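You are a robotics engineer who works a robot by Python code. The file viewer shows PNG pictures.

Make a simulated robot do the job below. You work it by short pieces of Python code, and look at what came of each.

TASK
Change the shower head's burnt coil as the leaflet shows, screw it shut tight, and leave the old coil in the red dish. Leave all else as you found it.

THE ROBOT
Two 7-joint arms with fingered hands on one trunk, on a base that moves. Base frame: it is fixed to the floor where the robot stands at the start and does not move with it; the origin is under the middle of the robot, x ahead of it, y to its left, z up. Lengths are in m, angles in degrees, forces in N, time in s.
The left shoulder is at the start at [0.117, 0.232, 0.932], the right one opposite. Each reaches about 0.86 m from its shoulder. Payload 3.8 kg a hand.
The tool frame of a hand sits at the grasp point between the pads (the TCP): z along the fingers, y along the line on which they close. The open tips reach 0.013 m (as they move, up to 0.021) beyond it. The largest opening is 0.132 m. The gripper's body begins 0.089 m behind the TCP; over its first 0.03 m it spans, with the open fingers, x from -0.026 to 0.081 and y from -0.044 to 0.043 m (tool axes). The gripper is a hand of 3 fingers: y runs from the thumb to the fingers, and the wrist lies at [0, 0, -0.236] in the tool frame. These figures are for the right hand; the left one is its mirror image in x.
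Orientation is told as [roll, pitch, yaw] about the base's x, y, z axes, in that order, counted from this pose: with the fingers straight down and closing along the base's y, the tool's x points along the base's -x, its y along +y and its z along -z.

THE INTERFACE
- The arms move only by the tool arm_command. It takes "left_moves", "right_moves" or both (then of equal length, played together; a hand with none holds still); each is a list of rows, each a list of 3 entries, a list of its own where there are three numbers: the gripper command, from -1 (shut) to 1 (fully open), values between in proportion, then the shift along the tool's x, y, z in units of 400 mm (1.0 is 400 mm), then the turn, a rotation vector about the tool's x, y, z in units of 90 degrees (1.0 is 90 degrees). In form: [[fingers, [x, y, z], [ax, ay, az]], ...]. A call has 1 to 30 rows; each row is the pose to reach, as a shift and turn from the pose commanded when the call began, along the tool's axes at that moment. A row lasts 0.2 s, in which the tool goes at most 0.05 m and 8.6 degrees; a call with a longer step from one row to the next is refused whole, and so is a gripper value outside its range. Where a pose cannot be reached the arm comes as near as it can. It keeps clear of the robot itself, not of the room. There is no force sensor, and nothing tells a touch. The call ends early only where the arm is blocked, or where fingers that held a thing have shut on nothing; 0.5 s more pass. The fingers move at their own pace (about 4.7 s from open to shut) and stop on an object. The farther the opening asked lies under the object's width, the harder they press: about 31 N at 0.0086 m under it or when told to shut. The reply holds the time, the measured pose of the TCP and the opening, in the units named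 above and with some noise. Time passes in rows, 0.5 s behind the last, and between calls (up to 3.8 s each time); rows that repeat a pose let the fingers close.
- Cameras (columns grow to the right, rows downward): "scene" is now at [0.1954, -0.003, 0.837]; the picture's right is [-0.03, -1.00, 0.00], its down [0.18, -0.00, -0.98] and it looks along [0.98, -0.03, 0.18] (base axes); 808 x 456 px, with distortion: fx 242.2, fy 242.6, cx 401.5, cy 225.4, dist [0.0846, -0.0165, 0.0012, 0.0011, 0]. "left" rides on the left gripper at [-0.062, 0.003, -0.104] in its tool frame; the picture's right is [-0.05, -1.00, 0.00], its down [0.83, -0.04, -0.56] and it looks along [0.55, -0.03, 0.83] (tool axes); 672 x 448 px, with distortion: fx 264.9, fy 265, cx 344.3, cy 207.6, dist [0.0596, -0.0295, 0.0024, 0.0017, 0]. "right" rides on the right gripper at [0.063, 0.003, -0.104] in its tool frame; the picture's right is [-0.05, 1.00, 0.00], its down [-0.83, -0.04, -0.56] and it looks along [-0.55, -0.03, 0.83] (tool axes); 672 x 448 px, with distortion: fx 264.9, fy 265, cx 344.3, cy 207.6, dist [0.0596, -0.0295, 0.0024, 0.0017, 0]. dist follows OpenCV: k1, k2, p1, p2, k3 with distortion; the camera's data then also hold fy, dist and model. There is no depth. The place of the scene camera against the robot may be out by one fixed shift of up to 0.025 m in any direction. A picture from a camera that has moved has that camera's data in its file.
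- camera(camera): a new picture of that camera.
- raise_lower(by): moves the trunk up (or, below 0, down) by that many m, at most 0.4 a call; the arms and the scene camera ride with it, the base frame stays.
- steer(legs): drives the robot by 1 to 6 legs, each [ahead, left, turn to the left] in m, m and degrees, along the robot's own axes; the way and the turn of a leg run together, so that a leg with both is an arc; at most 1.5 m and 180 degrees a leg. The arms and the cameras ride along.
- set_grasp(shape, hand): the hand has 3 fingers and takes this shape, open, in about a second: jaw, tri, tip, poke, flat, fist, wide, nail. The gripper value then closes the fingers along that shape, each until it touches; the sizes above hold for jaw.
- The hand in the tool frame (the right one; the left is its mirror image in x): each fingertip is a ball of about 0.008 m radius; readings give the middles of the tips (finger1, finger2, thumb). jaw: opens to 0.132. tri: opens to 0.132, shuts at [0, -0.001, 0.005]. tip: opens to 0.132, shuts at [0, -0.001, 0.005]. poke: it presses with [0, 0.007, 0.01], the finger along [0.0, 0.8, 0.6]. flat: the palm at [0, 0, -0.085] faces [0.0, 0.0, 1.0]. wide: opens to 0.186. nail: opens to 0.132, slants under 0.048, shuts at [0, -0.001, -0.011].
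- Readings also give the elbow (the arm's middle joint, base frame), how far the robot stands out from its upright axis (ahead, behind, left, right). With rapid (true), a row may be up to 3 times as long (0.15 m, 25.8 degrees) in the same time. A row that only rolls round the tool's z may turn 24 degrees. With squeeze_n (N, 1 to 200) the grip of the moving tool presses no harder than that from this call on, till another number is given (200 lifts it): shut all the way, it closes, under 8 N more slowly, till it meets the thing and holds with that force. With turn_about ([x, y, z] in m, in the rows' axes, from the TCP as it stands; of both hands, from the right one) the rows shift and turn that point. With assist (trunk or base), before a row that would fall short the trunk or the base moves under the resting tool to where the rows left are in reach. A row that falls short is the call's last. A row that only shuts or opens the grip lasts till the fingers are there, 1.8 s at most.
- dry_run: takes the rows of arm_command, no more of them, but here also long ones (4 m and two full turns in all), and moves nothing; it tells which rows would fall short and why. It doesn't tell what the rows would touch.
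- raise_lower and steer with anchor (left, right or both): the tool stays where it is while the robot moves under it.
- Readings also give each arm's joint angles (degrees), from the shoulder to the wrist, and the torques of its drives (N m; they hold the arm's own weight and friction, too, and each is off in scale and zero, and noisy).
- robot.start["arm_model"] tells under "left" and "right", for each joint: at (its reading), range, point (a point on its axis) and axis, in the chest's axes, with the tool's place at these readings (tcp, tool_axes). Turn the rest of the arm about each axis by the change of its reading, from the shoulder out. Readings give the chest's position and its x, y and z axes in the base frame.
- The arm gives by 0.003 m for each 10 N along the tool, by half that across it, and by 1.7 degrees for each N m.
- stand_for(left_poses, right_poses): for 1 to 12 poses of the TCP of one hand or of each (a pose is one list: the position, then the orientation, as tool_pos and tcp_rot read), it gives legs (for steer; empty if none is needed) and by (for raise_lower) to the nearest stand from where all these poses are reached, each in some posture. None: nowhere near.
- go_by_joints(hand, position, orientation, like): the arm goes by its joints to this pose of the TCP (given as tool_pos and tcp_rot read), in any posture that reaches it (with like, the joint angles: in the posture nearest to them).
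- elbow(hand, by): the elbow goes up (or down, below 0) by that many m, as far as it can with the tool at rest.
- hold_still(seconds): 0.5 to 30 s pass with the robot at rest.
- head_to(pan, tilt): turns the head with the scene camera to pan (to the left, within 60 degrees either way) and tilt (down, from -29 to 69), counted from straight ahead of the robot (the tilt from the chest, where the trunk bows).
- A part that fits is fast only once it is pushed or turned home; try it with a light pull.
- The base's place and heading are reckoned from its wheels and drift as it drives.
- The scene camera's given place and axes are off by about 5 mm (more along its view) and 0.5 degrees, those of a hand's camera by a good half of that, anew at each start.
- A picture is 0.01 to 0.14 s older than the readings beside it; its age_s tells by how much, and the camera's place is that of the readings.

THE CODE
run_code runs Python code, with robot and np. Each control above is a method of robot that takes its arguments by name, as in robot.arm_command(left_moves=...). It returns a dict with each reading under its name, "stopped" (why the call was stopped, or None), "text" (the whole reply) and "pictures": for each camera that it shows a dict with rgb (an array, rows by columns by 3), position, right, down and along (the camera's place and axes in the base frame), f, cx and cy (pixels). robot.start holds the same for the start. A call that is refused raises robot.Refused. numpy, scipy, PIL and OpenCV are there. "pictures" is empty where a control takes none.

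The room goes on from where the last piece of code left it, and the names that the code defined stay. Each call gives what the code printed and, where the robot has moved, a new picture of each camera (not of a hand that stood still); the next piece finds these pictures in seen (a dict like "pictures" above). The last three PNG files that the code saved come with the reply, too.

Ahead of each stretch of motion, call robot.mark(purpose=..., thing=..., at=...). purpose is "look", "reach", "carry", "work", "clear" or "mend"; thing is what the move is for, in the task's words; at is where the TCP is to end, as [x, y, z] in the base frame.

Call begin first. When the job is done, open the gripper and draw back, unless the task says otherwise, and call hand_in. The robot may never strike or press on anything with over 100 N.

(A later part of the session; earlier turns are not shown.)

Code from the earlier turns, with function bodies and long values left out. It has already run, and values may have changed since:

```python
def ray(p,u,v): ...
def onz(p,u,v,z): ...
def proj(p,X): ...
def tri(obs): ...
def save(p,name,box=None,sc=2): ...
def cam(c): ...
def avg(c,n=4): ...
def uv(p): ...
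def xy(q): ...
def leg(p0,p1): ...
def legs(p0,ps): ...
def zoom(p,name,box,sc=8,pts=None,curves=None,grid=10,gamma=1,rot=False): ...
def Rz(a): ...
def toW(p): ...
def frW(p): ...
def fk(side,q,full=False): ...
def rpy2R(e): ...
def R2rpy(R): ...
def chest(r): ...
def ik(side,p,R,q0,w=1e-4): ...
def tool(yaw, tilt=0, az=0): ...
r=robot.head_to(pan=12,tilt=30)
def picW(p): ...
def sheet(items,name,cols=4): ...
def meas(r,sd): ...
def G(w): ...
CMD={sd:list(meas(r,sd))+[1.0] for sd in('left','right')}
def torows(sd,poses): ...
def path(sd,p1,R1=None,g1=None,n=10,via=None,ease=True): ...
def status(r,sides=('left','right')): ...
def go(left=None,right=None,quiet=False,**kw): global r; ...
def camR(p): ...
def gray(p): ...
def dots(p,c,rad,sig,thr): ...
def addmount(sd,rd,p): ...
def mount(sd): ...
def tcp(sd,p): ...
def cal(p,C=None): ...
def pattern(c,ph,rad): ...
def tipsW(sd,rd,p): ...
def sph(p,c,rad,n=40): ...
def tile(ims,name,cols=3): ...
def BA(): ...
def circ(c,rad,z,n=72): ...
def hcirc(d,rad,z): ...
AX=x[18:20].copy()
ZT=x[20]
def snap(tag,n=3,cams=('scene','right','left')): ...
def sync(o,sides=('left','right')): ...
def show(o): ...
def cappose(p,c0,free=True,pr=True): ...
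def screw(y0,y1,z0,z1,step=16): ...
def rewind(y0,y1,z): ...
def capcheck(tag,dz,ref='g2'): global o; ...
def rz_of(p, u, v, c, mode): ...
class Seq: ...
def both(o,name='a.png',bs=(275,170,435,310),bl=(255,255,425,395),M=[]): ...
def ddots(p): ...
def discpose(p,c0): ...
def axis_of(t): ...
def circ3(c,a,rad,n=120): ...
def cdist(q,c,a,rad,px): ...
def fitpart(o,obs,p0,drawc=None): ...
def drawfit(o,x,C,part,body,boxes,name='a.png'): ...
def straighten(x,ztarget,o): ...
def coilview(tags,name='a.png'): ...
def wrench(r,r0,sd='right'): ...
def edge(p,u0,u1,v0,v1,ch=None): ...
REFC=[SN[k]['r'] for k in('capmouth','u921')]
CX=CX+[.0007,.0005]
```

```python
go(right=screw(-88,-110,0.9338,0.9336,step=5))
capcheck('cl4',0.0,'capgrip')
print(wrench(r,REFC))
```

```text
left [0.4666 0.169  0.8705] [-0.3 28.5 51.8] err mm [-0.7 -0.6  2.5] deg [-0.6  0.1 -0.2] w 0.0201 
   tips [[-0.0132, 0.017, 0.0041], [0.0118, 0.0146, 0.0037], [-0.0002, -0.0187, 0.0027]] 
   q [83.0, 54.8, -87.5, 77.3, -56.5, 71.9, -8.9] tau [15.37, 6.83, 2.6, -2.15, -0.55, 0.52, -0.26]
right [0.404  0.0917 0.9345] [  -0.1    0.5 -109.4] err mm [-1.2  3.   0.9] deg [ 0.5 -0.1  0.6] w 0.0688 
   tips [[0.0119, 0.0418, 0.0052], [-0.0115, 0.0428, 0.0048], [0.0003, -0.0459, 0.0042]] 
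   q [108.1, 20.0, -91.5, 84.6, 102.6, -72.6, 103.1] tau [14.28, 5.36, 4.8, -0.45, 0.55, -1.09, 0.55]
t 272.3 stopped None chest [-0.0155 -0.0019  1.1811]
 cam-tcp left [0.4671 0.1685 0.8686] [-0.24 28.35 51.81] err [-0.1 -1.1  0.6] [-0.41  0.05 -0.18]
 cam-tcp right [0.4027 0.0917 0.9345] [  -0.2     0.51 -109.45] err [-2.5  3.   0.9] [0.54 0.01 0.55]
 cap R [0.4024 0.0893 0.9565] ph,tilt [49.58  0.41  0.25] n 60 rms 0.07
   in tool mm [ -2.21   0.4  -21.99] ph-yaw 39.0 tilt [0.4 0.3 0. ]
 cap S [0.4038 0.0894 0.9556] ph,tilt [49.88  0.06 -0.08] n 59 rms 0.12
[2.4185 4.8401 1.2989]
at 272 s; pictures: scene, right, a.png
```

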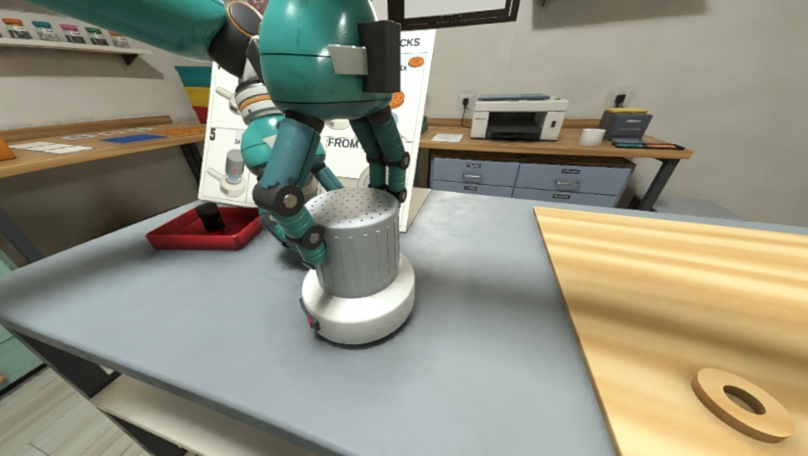

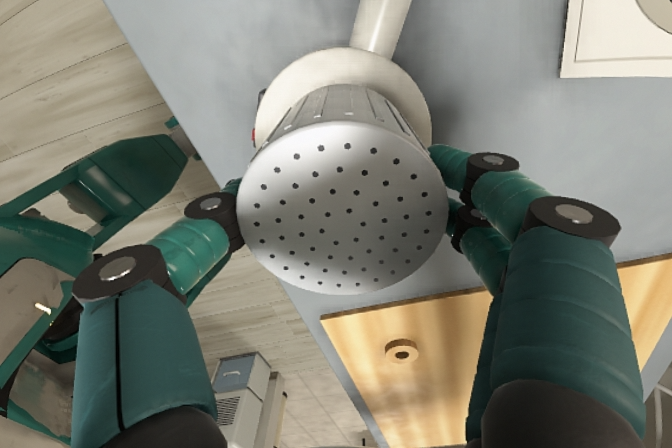

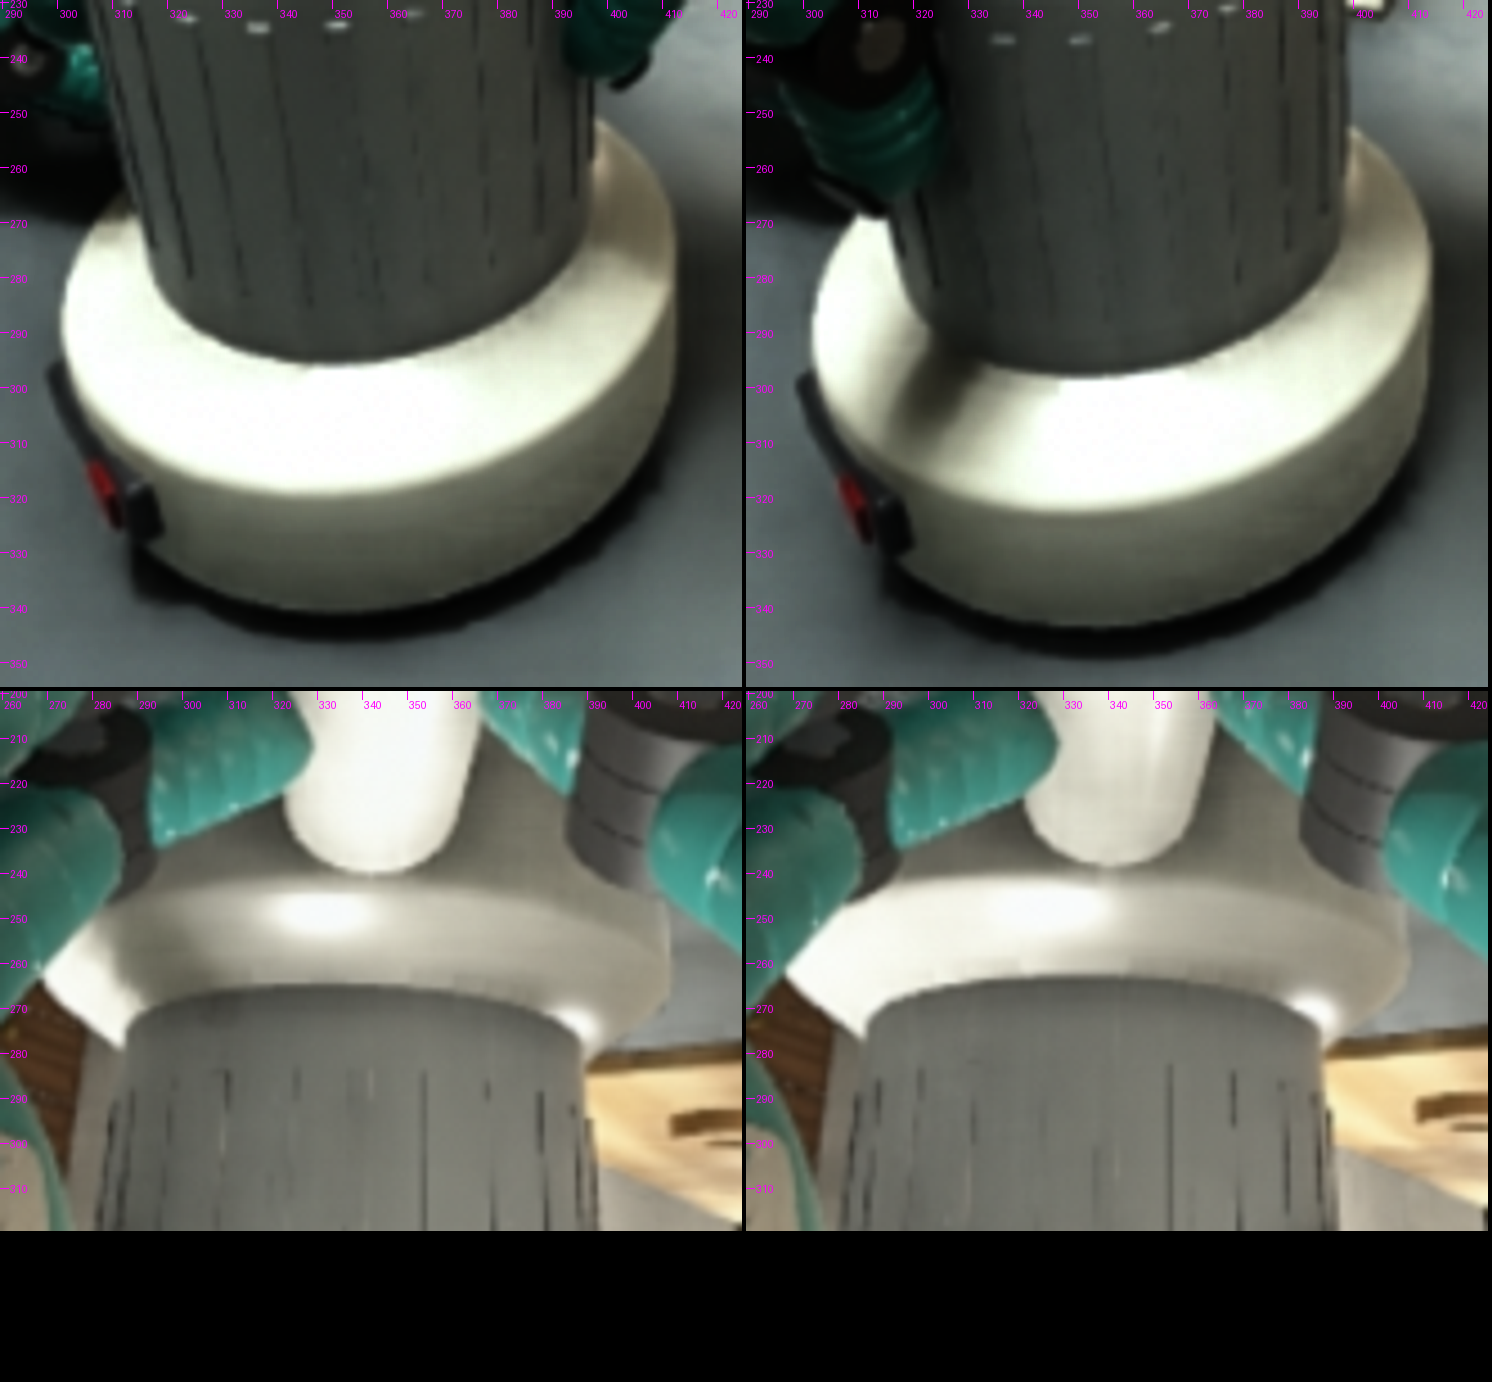

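```python
go(right=screw(-110,-114,0.9336,0.9336,step=2))
capcheck('cl5',0.0,'cl4')
print(wrench(r,REFC))
```

```text
left [0.4665 0.1684 0.8689] [-0.3 28.4 51.6] err mm [-0.7 -1.1  0.9] deg [-0.5  0.  -0.4] w 0.0201 
   tips [[-0.0132, 0.017, 0.0041], [0.0118, 0.0146, 0.0037], [-0.0002, -0.0187, 0.0027]] 
   q [83.0, 54.8, -87.5, 77.3, -56.5, 71.9, -9.0] tau [14.53, 6.6, 2.75, -2.07, -0.39, 0.54, -0.24]
right [0.4038 0.0911 0.935 ] [  -0.1    0.5 -113.3] err mm [-1.4  2.4  1.4] deg [ 0.5 -0.1  0.7] w 0.0688 
   tips [[0.0119, 0.0418, 0.0052], [-0.012, 0.042, 0.0058], [0.0003, -0.0459, 0.0042]] 
   q [108.2, 19.9, -91.6, 84.4, 102.8, -72.6, 106.8] tau [14.63, 5.46, 4.6, -0.73, 0.17, -0.87, 0.55]
t 273.0 stopped None chest [-0.0157 -0.0018  1.1811]
 cam-tcp left [0.4673 0.1686 0.8688] [-0.29 28.3  51.72] err [ 0.1 -1.   0.8] [-0.4  -0.02 -0.24]
 cam-tcp right [0.4041 0.092  0.9337] [  -0.18    0.48 -113.26] err [-1.1  3.3  0.1] [ 0.51 -0.02  0.74]
 cap R [0.4035 0.0896 0.9556] ph,tilt [45.79  0.48  0.25] n 60 rms 0.07
   in tool mm [ -2.29   0.3  -21.96] ph-yaw 39.1 tilt [0.4 0.3 0. ]
 cap S [0.4036 0.0899 0.9556] ph,tilt [45.98  0.08  0.02] n 60 rms 0.12
[0.7526 4.0823 2.1203]
at 273 s; pictures: scene, right, a.png
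```

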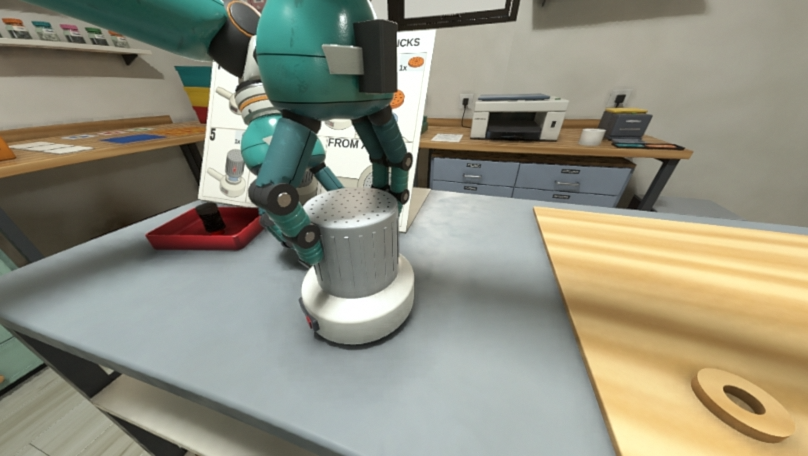

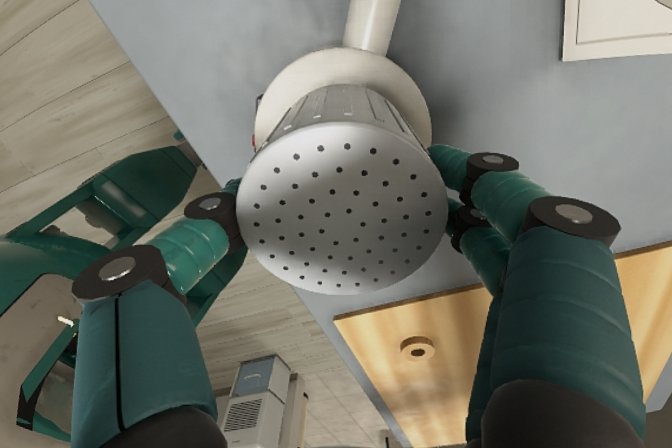

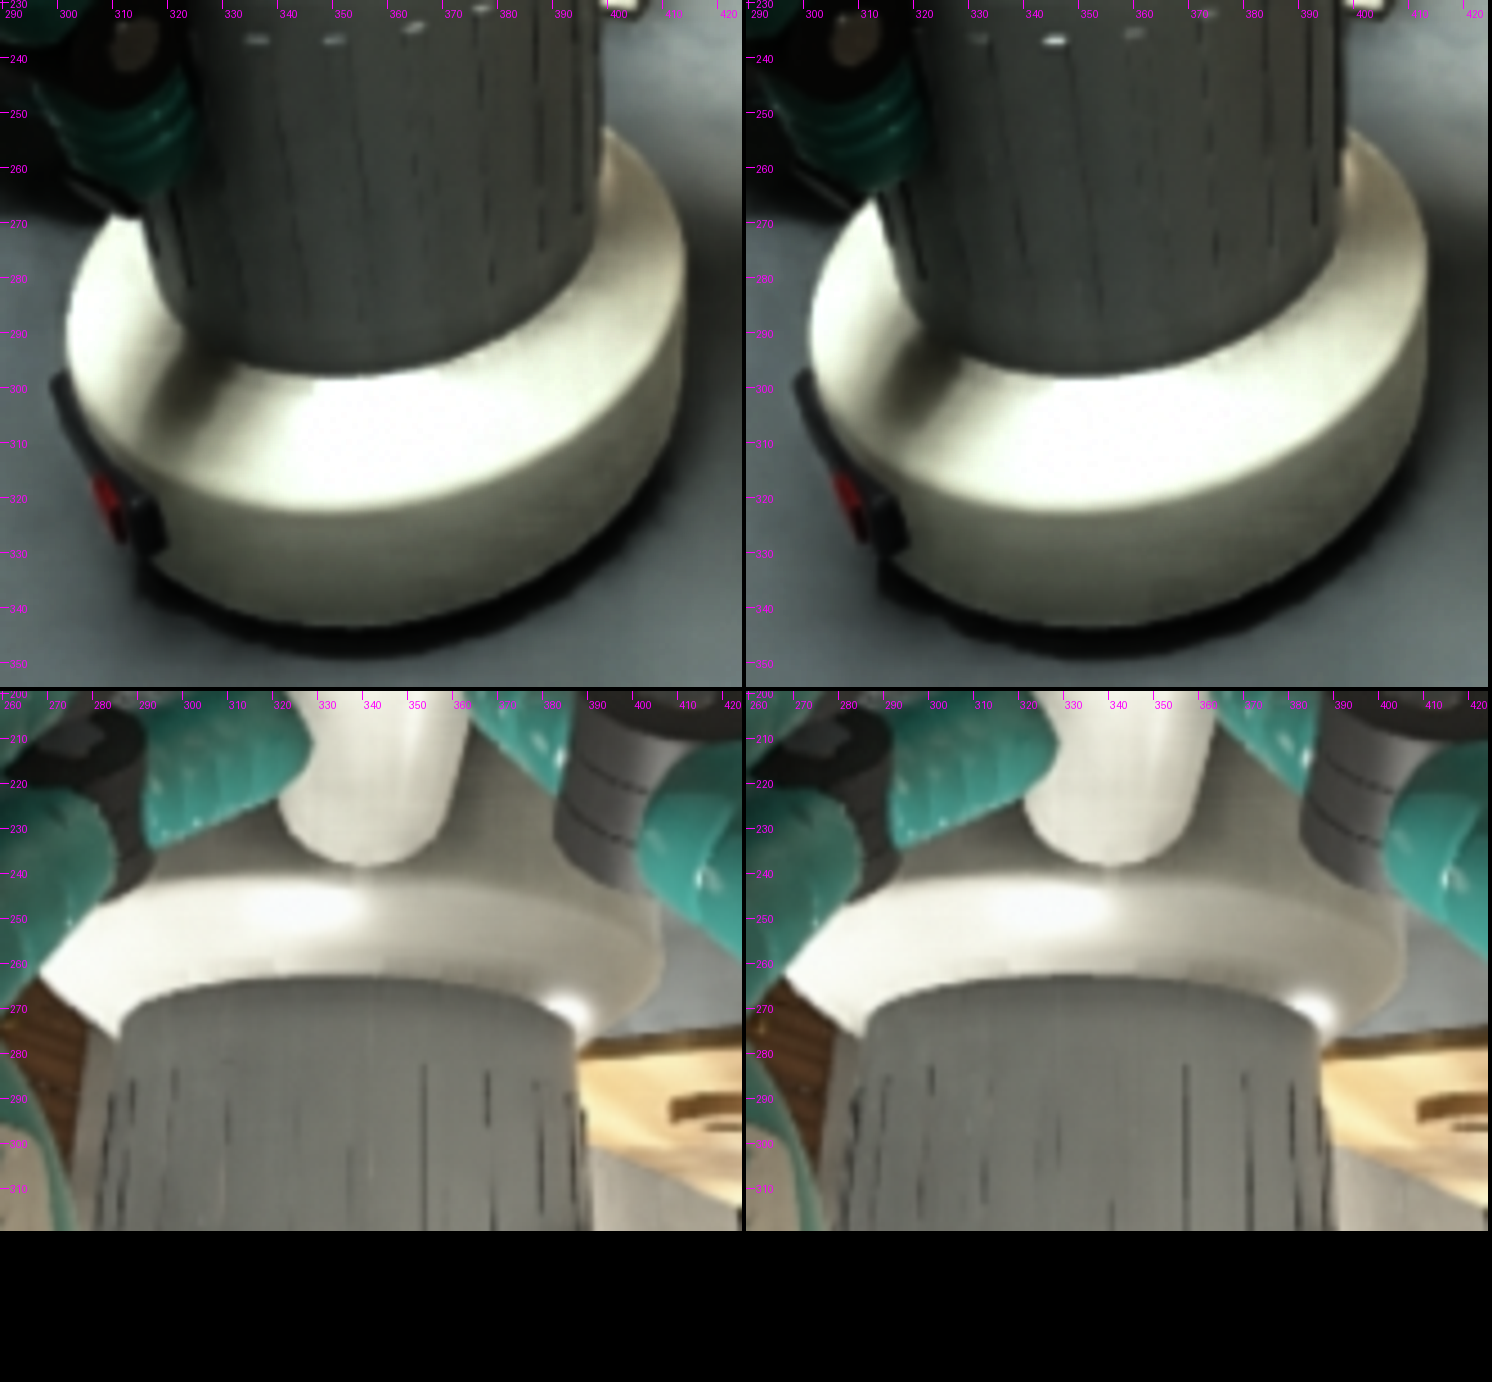

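```python
go(right=screw(-114,-120,0.9336,0.9335,step=2))
capcheck('cl6',0.0,'cl5')
print(wrench(r,REFC))
```

```text
left [0.4672 0.167  0.8702] [-0.6 28.4 51.2] err mm [-0.  -2.5  2.2] deg [-0.6 -0.2 -0.6] w 0.0207 
   tips [[-0.0122, 0.0156, 0.0045], [0.0118, 0.0146, 0.0037], [-0.0002, -0.0187, 0.0027]] 
   q [83.1, 54.7, -87.4, 77.1, -56.5, 72.0, -9.3] tau [14.54, 7.56, 1.34, -1.25, -0.51, 0.96, 0.0]
right [0.4021 0.0922 0.935 ] [  -0.2    0.6 -118.4] err mm [-3.1  3.5  1.5] deg [ 0.6 -0.1  1.6] w 0.0687 
   tips [[0.0117, 0.0408, 0.0044], [-0.012, 0.042, 0.0058], [0.0003, -0.0459, 0.0042]] 
   q [108.5, 19.7, -91.7, 84.6, 102.9, -72.4, 112.3] tau [14.32, 7.27, 4.06, -0.96, -0.12, -1.17, 1.02]
t 274.1 stopped None chest [-0.0156 -0.0016  1.1811]
 cam-tcp left [0.4678 0.1685 0.8701] [-0.59 28.42 51.41] err [ 0.5 -1.   2.1] [-0.65 -0.14 -0.41]
 cam-tcp right [0.403  0.094  0.9346] [  -0.15    0.49 -118.37] err [-2.2  5.3  1.1] [ 0.5  -0.11  1.63]
 cap R [0.4018 0.0918 0.9565] ph,tilt [41.44  0.65  0.14] n 60 rms 0.07
   in tool mm [ -2.33  -0.04 -21.97] ph-yaw 39.8 tilt [0.4 0.5 0. ]
 cap S [0.4013 0.0917 0.9559] ph,tilt [41.43  0.27  0.27] n 60 rms 0.11
[-0.5046  5.6399  1.9877]
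at 274 s; pictures: scene, right, a.png
```

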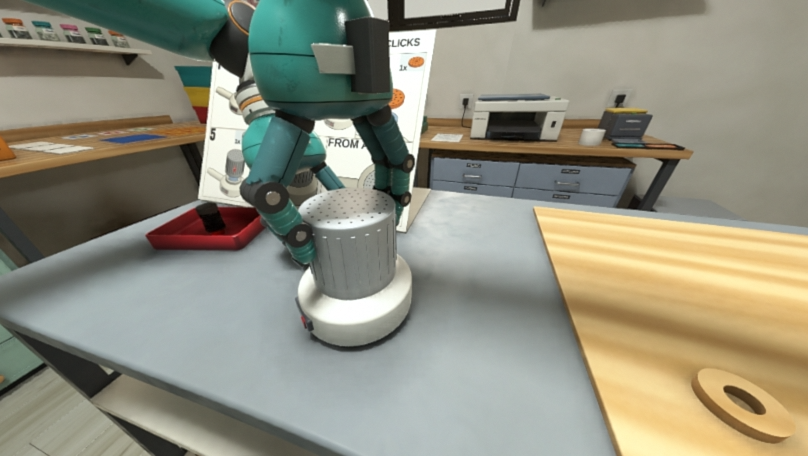

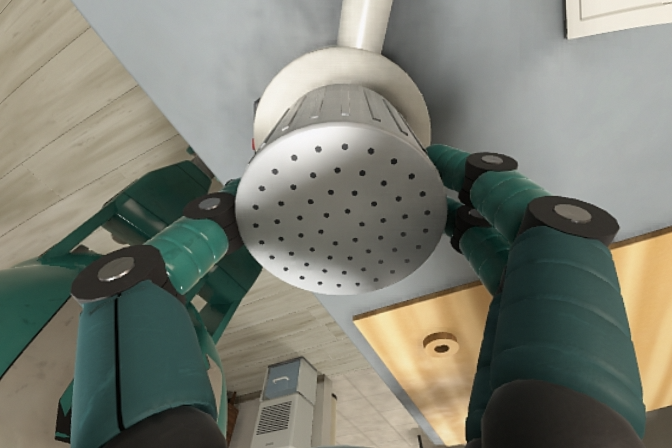

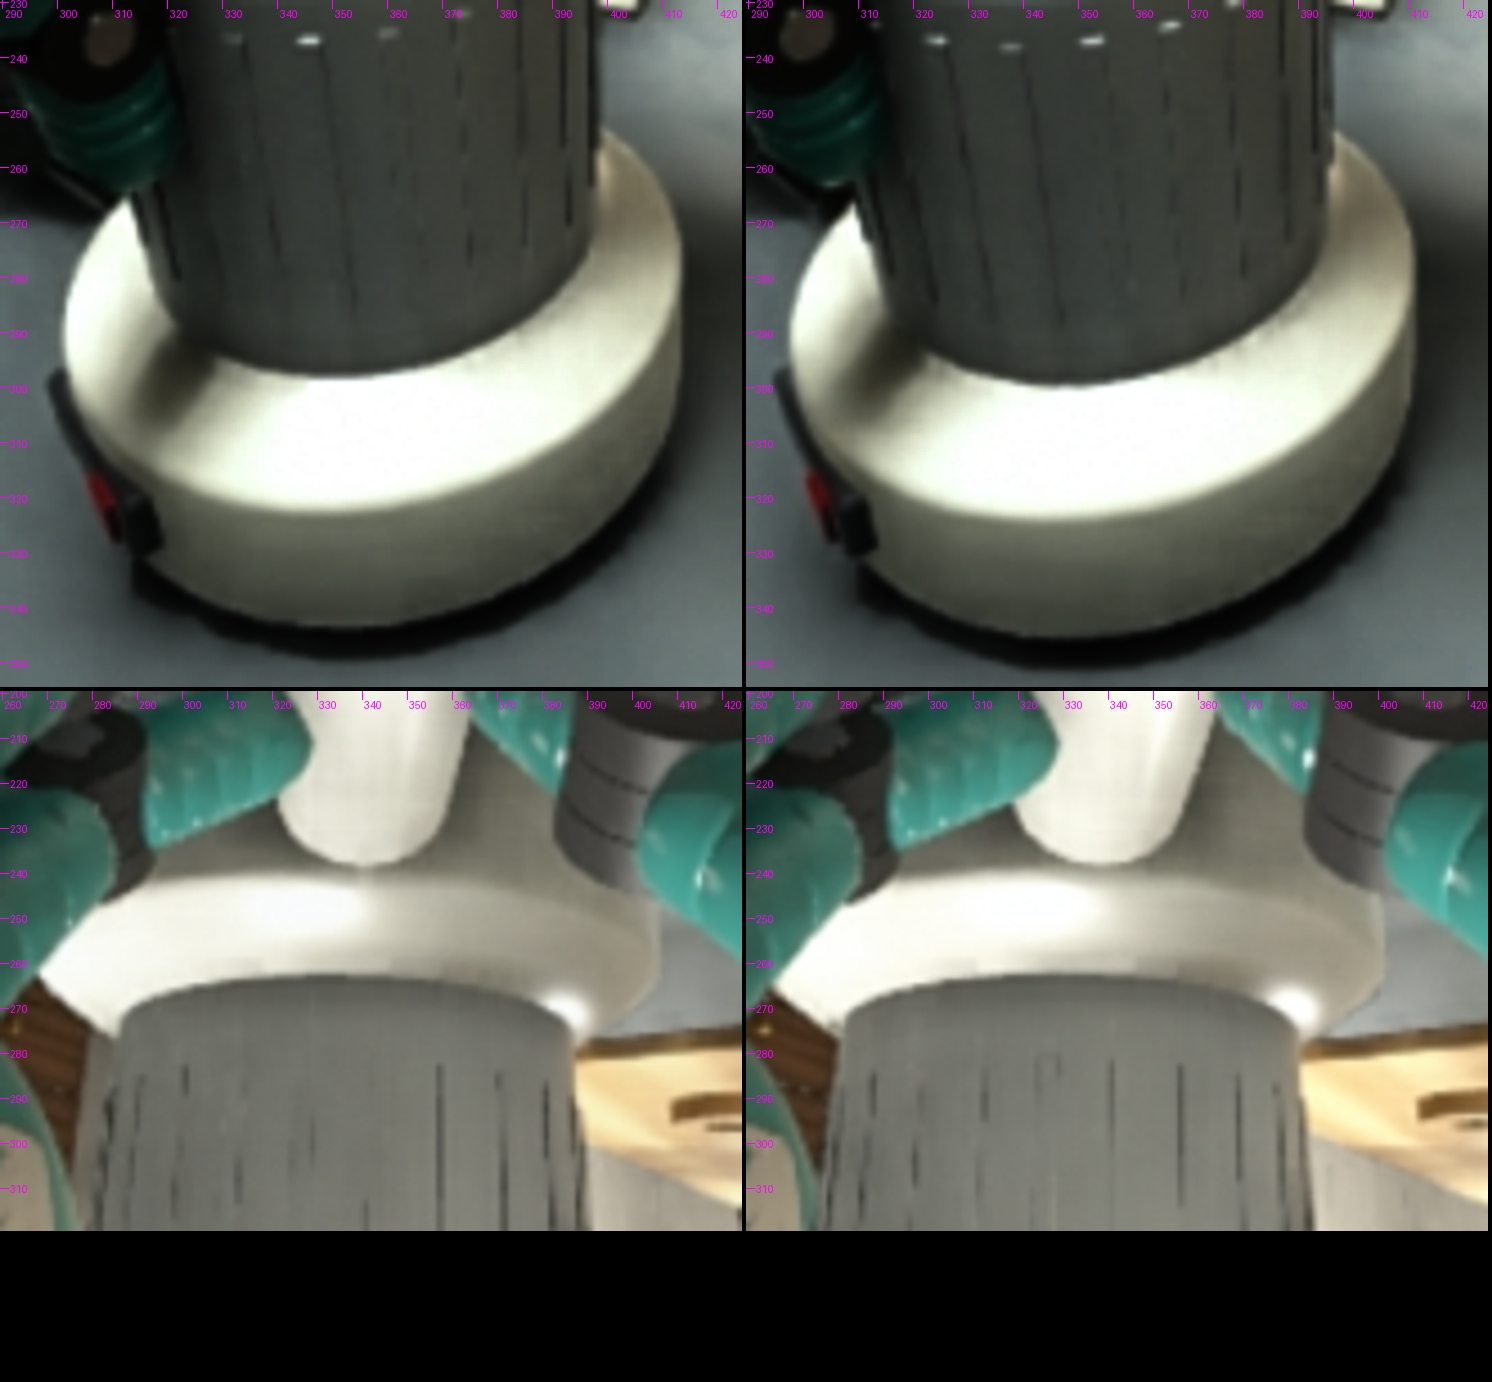

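```python
pe=np.array([0.35,-0.12,1.04])
robot.mark(purpose='clear',thing='shower head cap',at=list(frW(pe)))
p=CMD['right'][0].copy();g=G(.10)
rows=[(p,tool(-120),g)]
pts=[p+[0,0,.012],p+[0,0,.035],p+[-.002,-.006,.062],p+[-.008,-.026,.085],p+[-.017,-.060,.098],p+[-.028,-.102,.104],p+[-.039,-.145,.106],p+[-.048,-.180,.1065],p+[-.053,-.201,.1065],pe]
yaws=[-120,-120,-118,-112,-104,-96,-88,-81,-77,-75]
rows+=[(np.array(q),tool(y),g) for q,y in zip(pts,yaws)]
d=robot.dry_run(right_moves=torows('right',rows));print(d['text'][:600])
go(right=rows)
o=snap('rel');cappose(o['S'],np.r_[AX,ZT])
```

```text
every row is in reach
right fingertips at the last pose, as now bent (base frame): [[-4.169, -0.241, 1.034], [-4.151, -0.225, 1.034], [-4.105, -0.3, 1.035]]
left [0.4673 0.1704 0.8703] [-0.1 28.2 51.9] err mm [0.1 0.8 2.3] deg [-0.2  0.1 -0.2] w 0.0207 
   tips [[-0.0118, 0.0172, 0.0048], [0.0118, 0.0146, 0.0037], [-0.0002, -0.0187, 0.0027]] 
   q [83.1, 55.0, -87.6, 77.5, -56.6, 71.8, -8.7] tau [16.33, 5.01, 3.92, -1.09, 0.3, -0.04, -0.15]
right [ 0.3512 -0.1209  1.0391] [  0.3   0.  -74.7] err mm [ 1.2 -0.9 -0.9] deg [ 0.1 -0.3  0.3] w 0.1 
   tips [[0.012, 0.0577, 0.0062], [-0.0121, 0.0563, 0.0047], [-0.0007, -0.0589, 0.0048]] 
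   q [107.6, 62.1, -81.0, 122.4, 107.2, -82.5, 66.5] tau [13.44, 2.18, 5.92, -1.53, 0.07, 0.01, 0.19]
t 277.7 stopped None chest [-0.0155 -0.0017  1.1809]
 cap S [0.4034 0.092  0.9557] ph,tilt [43.96 -0.11  0.02] n 58 rms 0.14
at 278 s; pictures: scene, right
```

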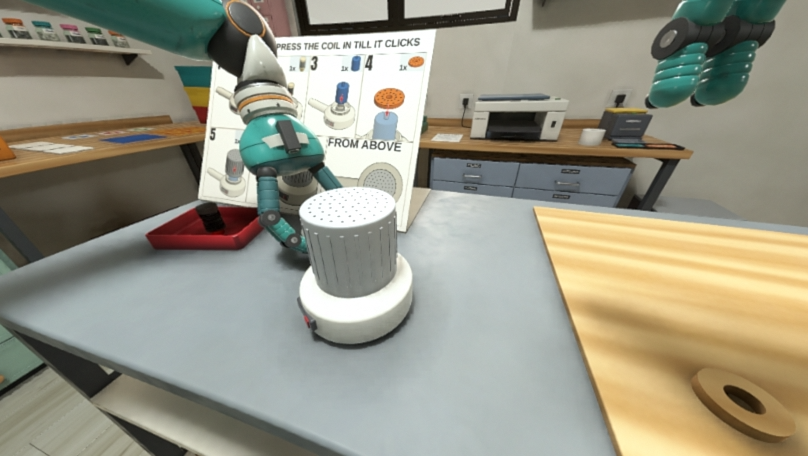

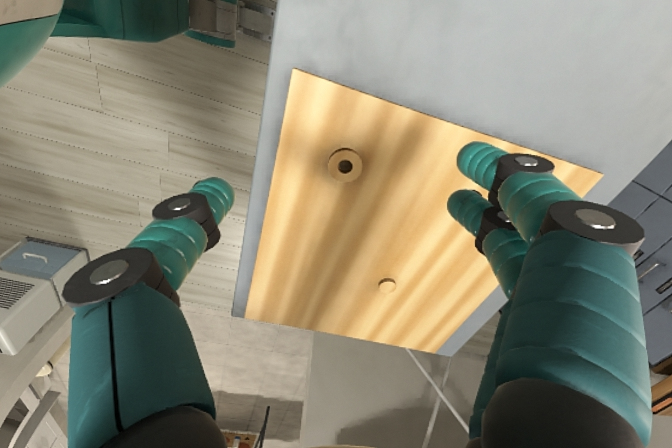

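```python
pe=np.array([0.37,0.30,1.04])
robot.mark(purpose='clear',thing='shower head handle',at=list(frW(pe)))
p=CMD['left'][0].copy();R=CMD['left'][1];g=G(.05)
rows=[(p,R,g)]
pts=[p+[0,0,.008],p+[0,0,.026],p+[0,.002,.055],p+[-.002,.008,.09],p+[-.010,.020,.124],p+[-.028,.044,.150],p+[-.052,.076,.164],p+[-.076,.105,.170],p+[-.091,.123,.172],pe]
rows+=[(np.array(q),R,g) for q in pts]
d=robot.dry_run(left_moves=torows('left',rows));print(d['text'][:600])
if 'every row is in reach' in d['text']:
    go(left=rows)
    o=snap('end');cappose(o['S'],np.r_[AX,ZT])
    tile([zoom(o['S'],None,(130,20,460,360),3.5)],'a.png',1)
```

```text
every row is in reach
left fingertips at the last pose, as now bent (base frame): [[-4.537, -0.433, 1.031], [-4.516, -0.436, 1.043], [-4.519, -0.401, 1.039]]
left [0.3679 0.2967 1.0401] [-0.2 28.  52. ] err mm [-2.1 -3.3  0.1] deg [-0.1 -0.1 -0. ] w 0.0499 
   tips [[-0.0116, 0.0329, 0.0052], [0.0116, 0.0327, 0.0054], [0.0004, -0.0337, 0.0037]] 
   q [91.9, 89.0, -82.0, 101.9, -48.8, 87.3, -8.2] tau [10.46, 3.01, 4.32, -1.83, 0.44, 0.13, -0.29]
right [ 0.3514 -0.1205  1.039 ] [  0.1   0.2 -75. ] err mm [ 1.4 -0.5 -1. ] deg [ 0.2 -0.  -0. ] w 0.1 
   tips [[0.012, 0.0577, 0.0062], [-0.0121, 0.0563, 0.0047], [-0.0007, -0.0589, 0.0048]] 
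   q [107.6, 61.9, -81.1, 122.3, 107.3, -82.5, 66.6] tau [13.84, 2.37, 5.96, -1.04, -0.04, 0.03, 0.26]
t 281.1 stopped None chest [-0.0156 -0.0016  1.181 ]
 cap S [0.4034 0.0919 0.9556] ph,tilt [43.92  0.01  0.13] n 60 rms 0.13
at 281 s; pictures: scene, left, a.png
```

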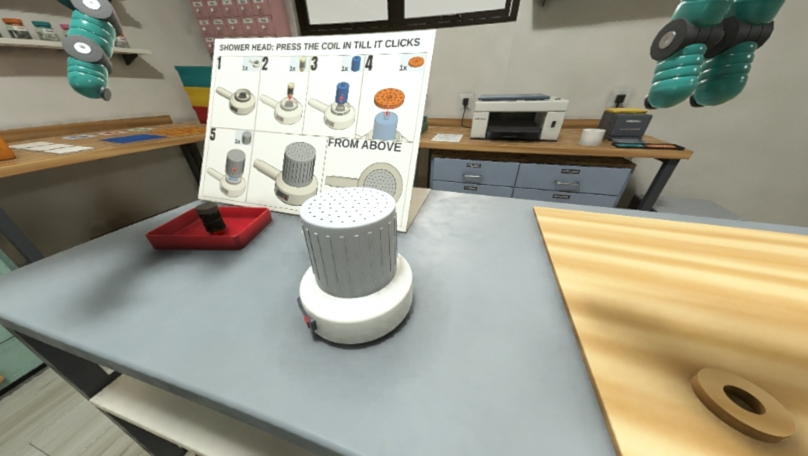

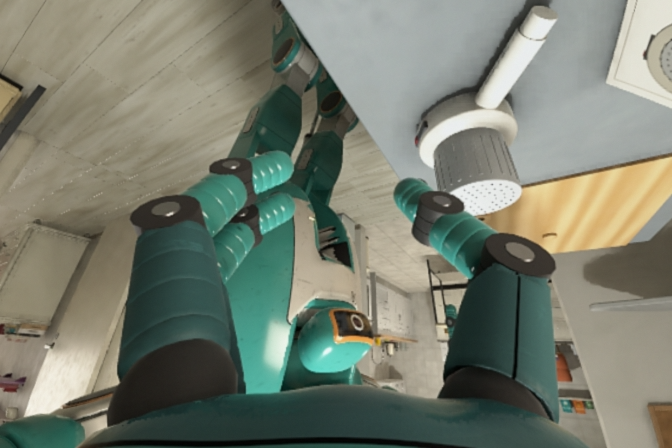

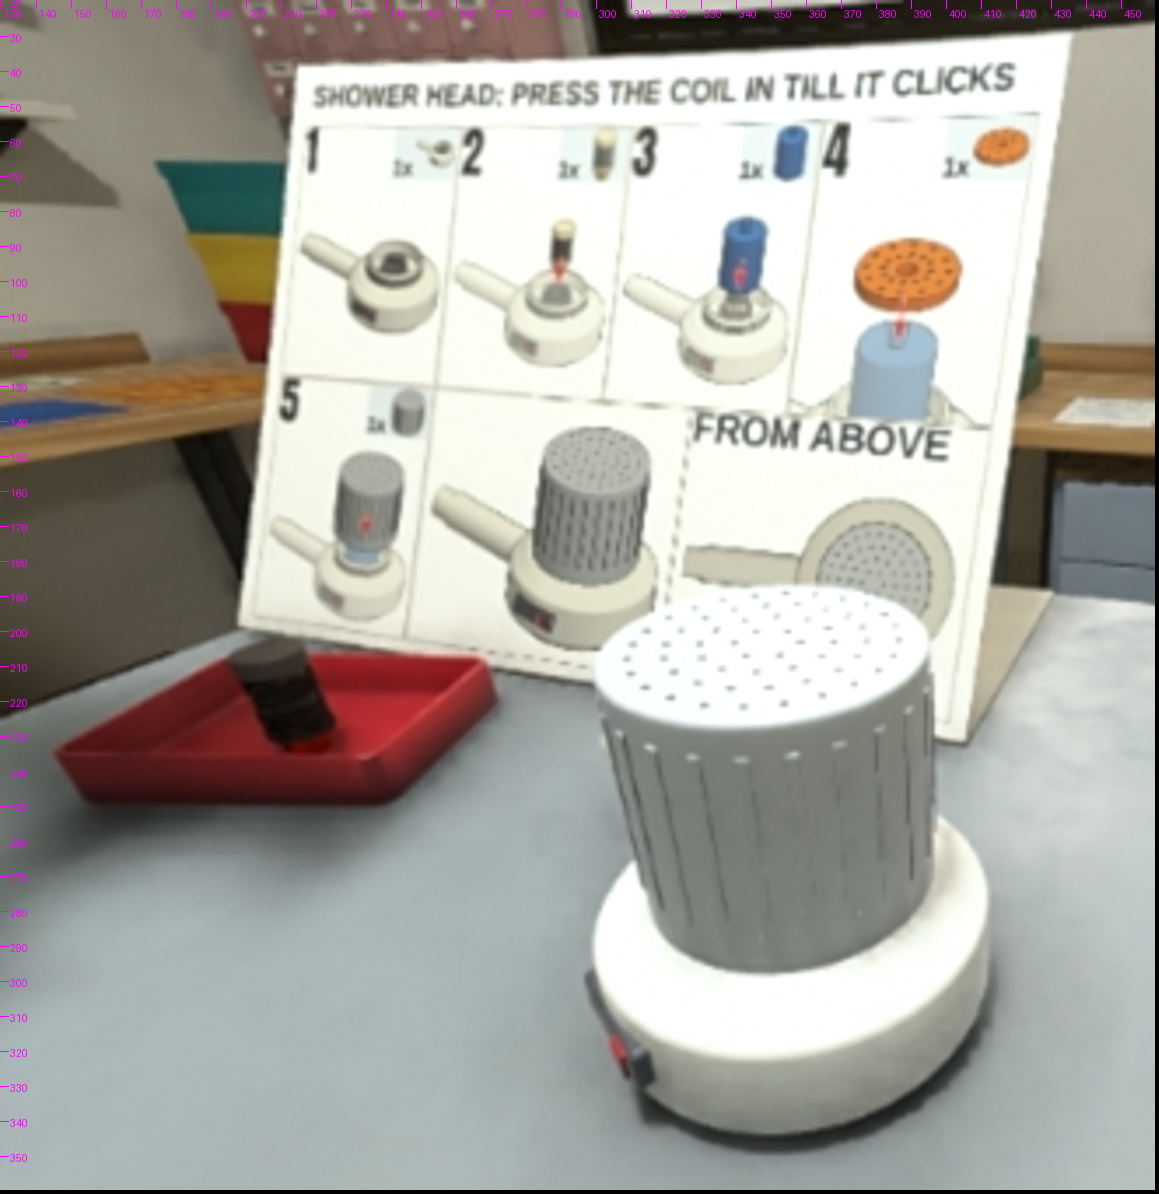

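Request:
hand_in()

```text
Handed in.
```

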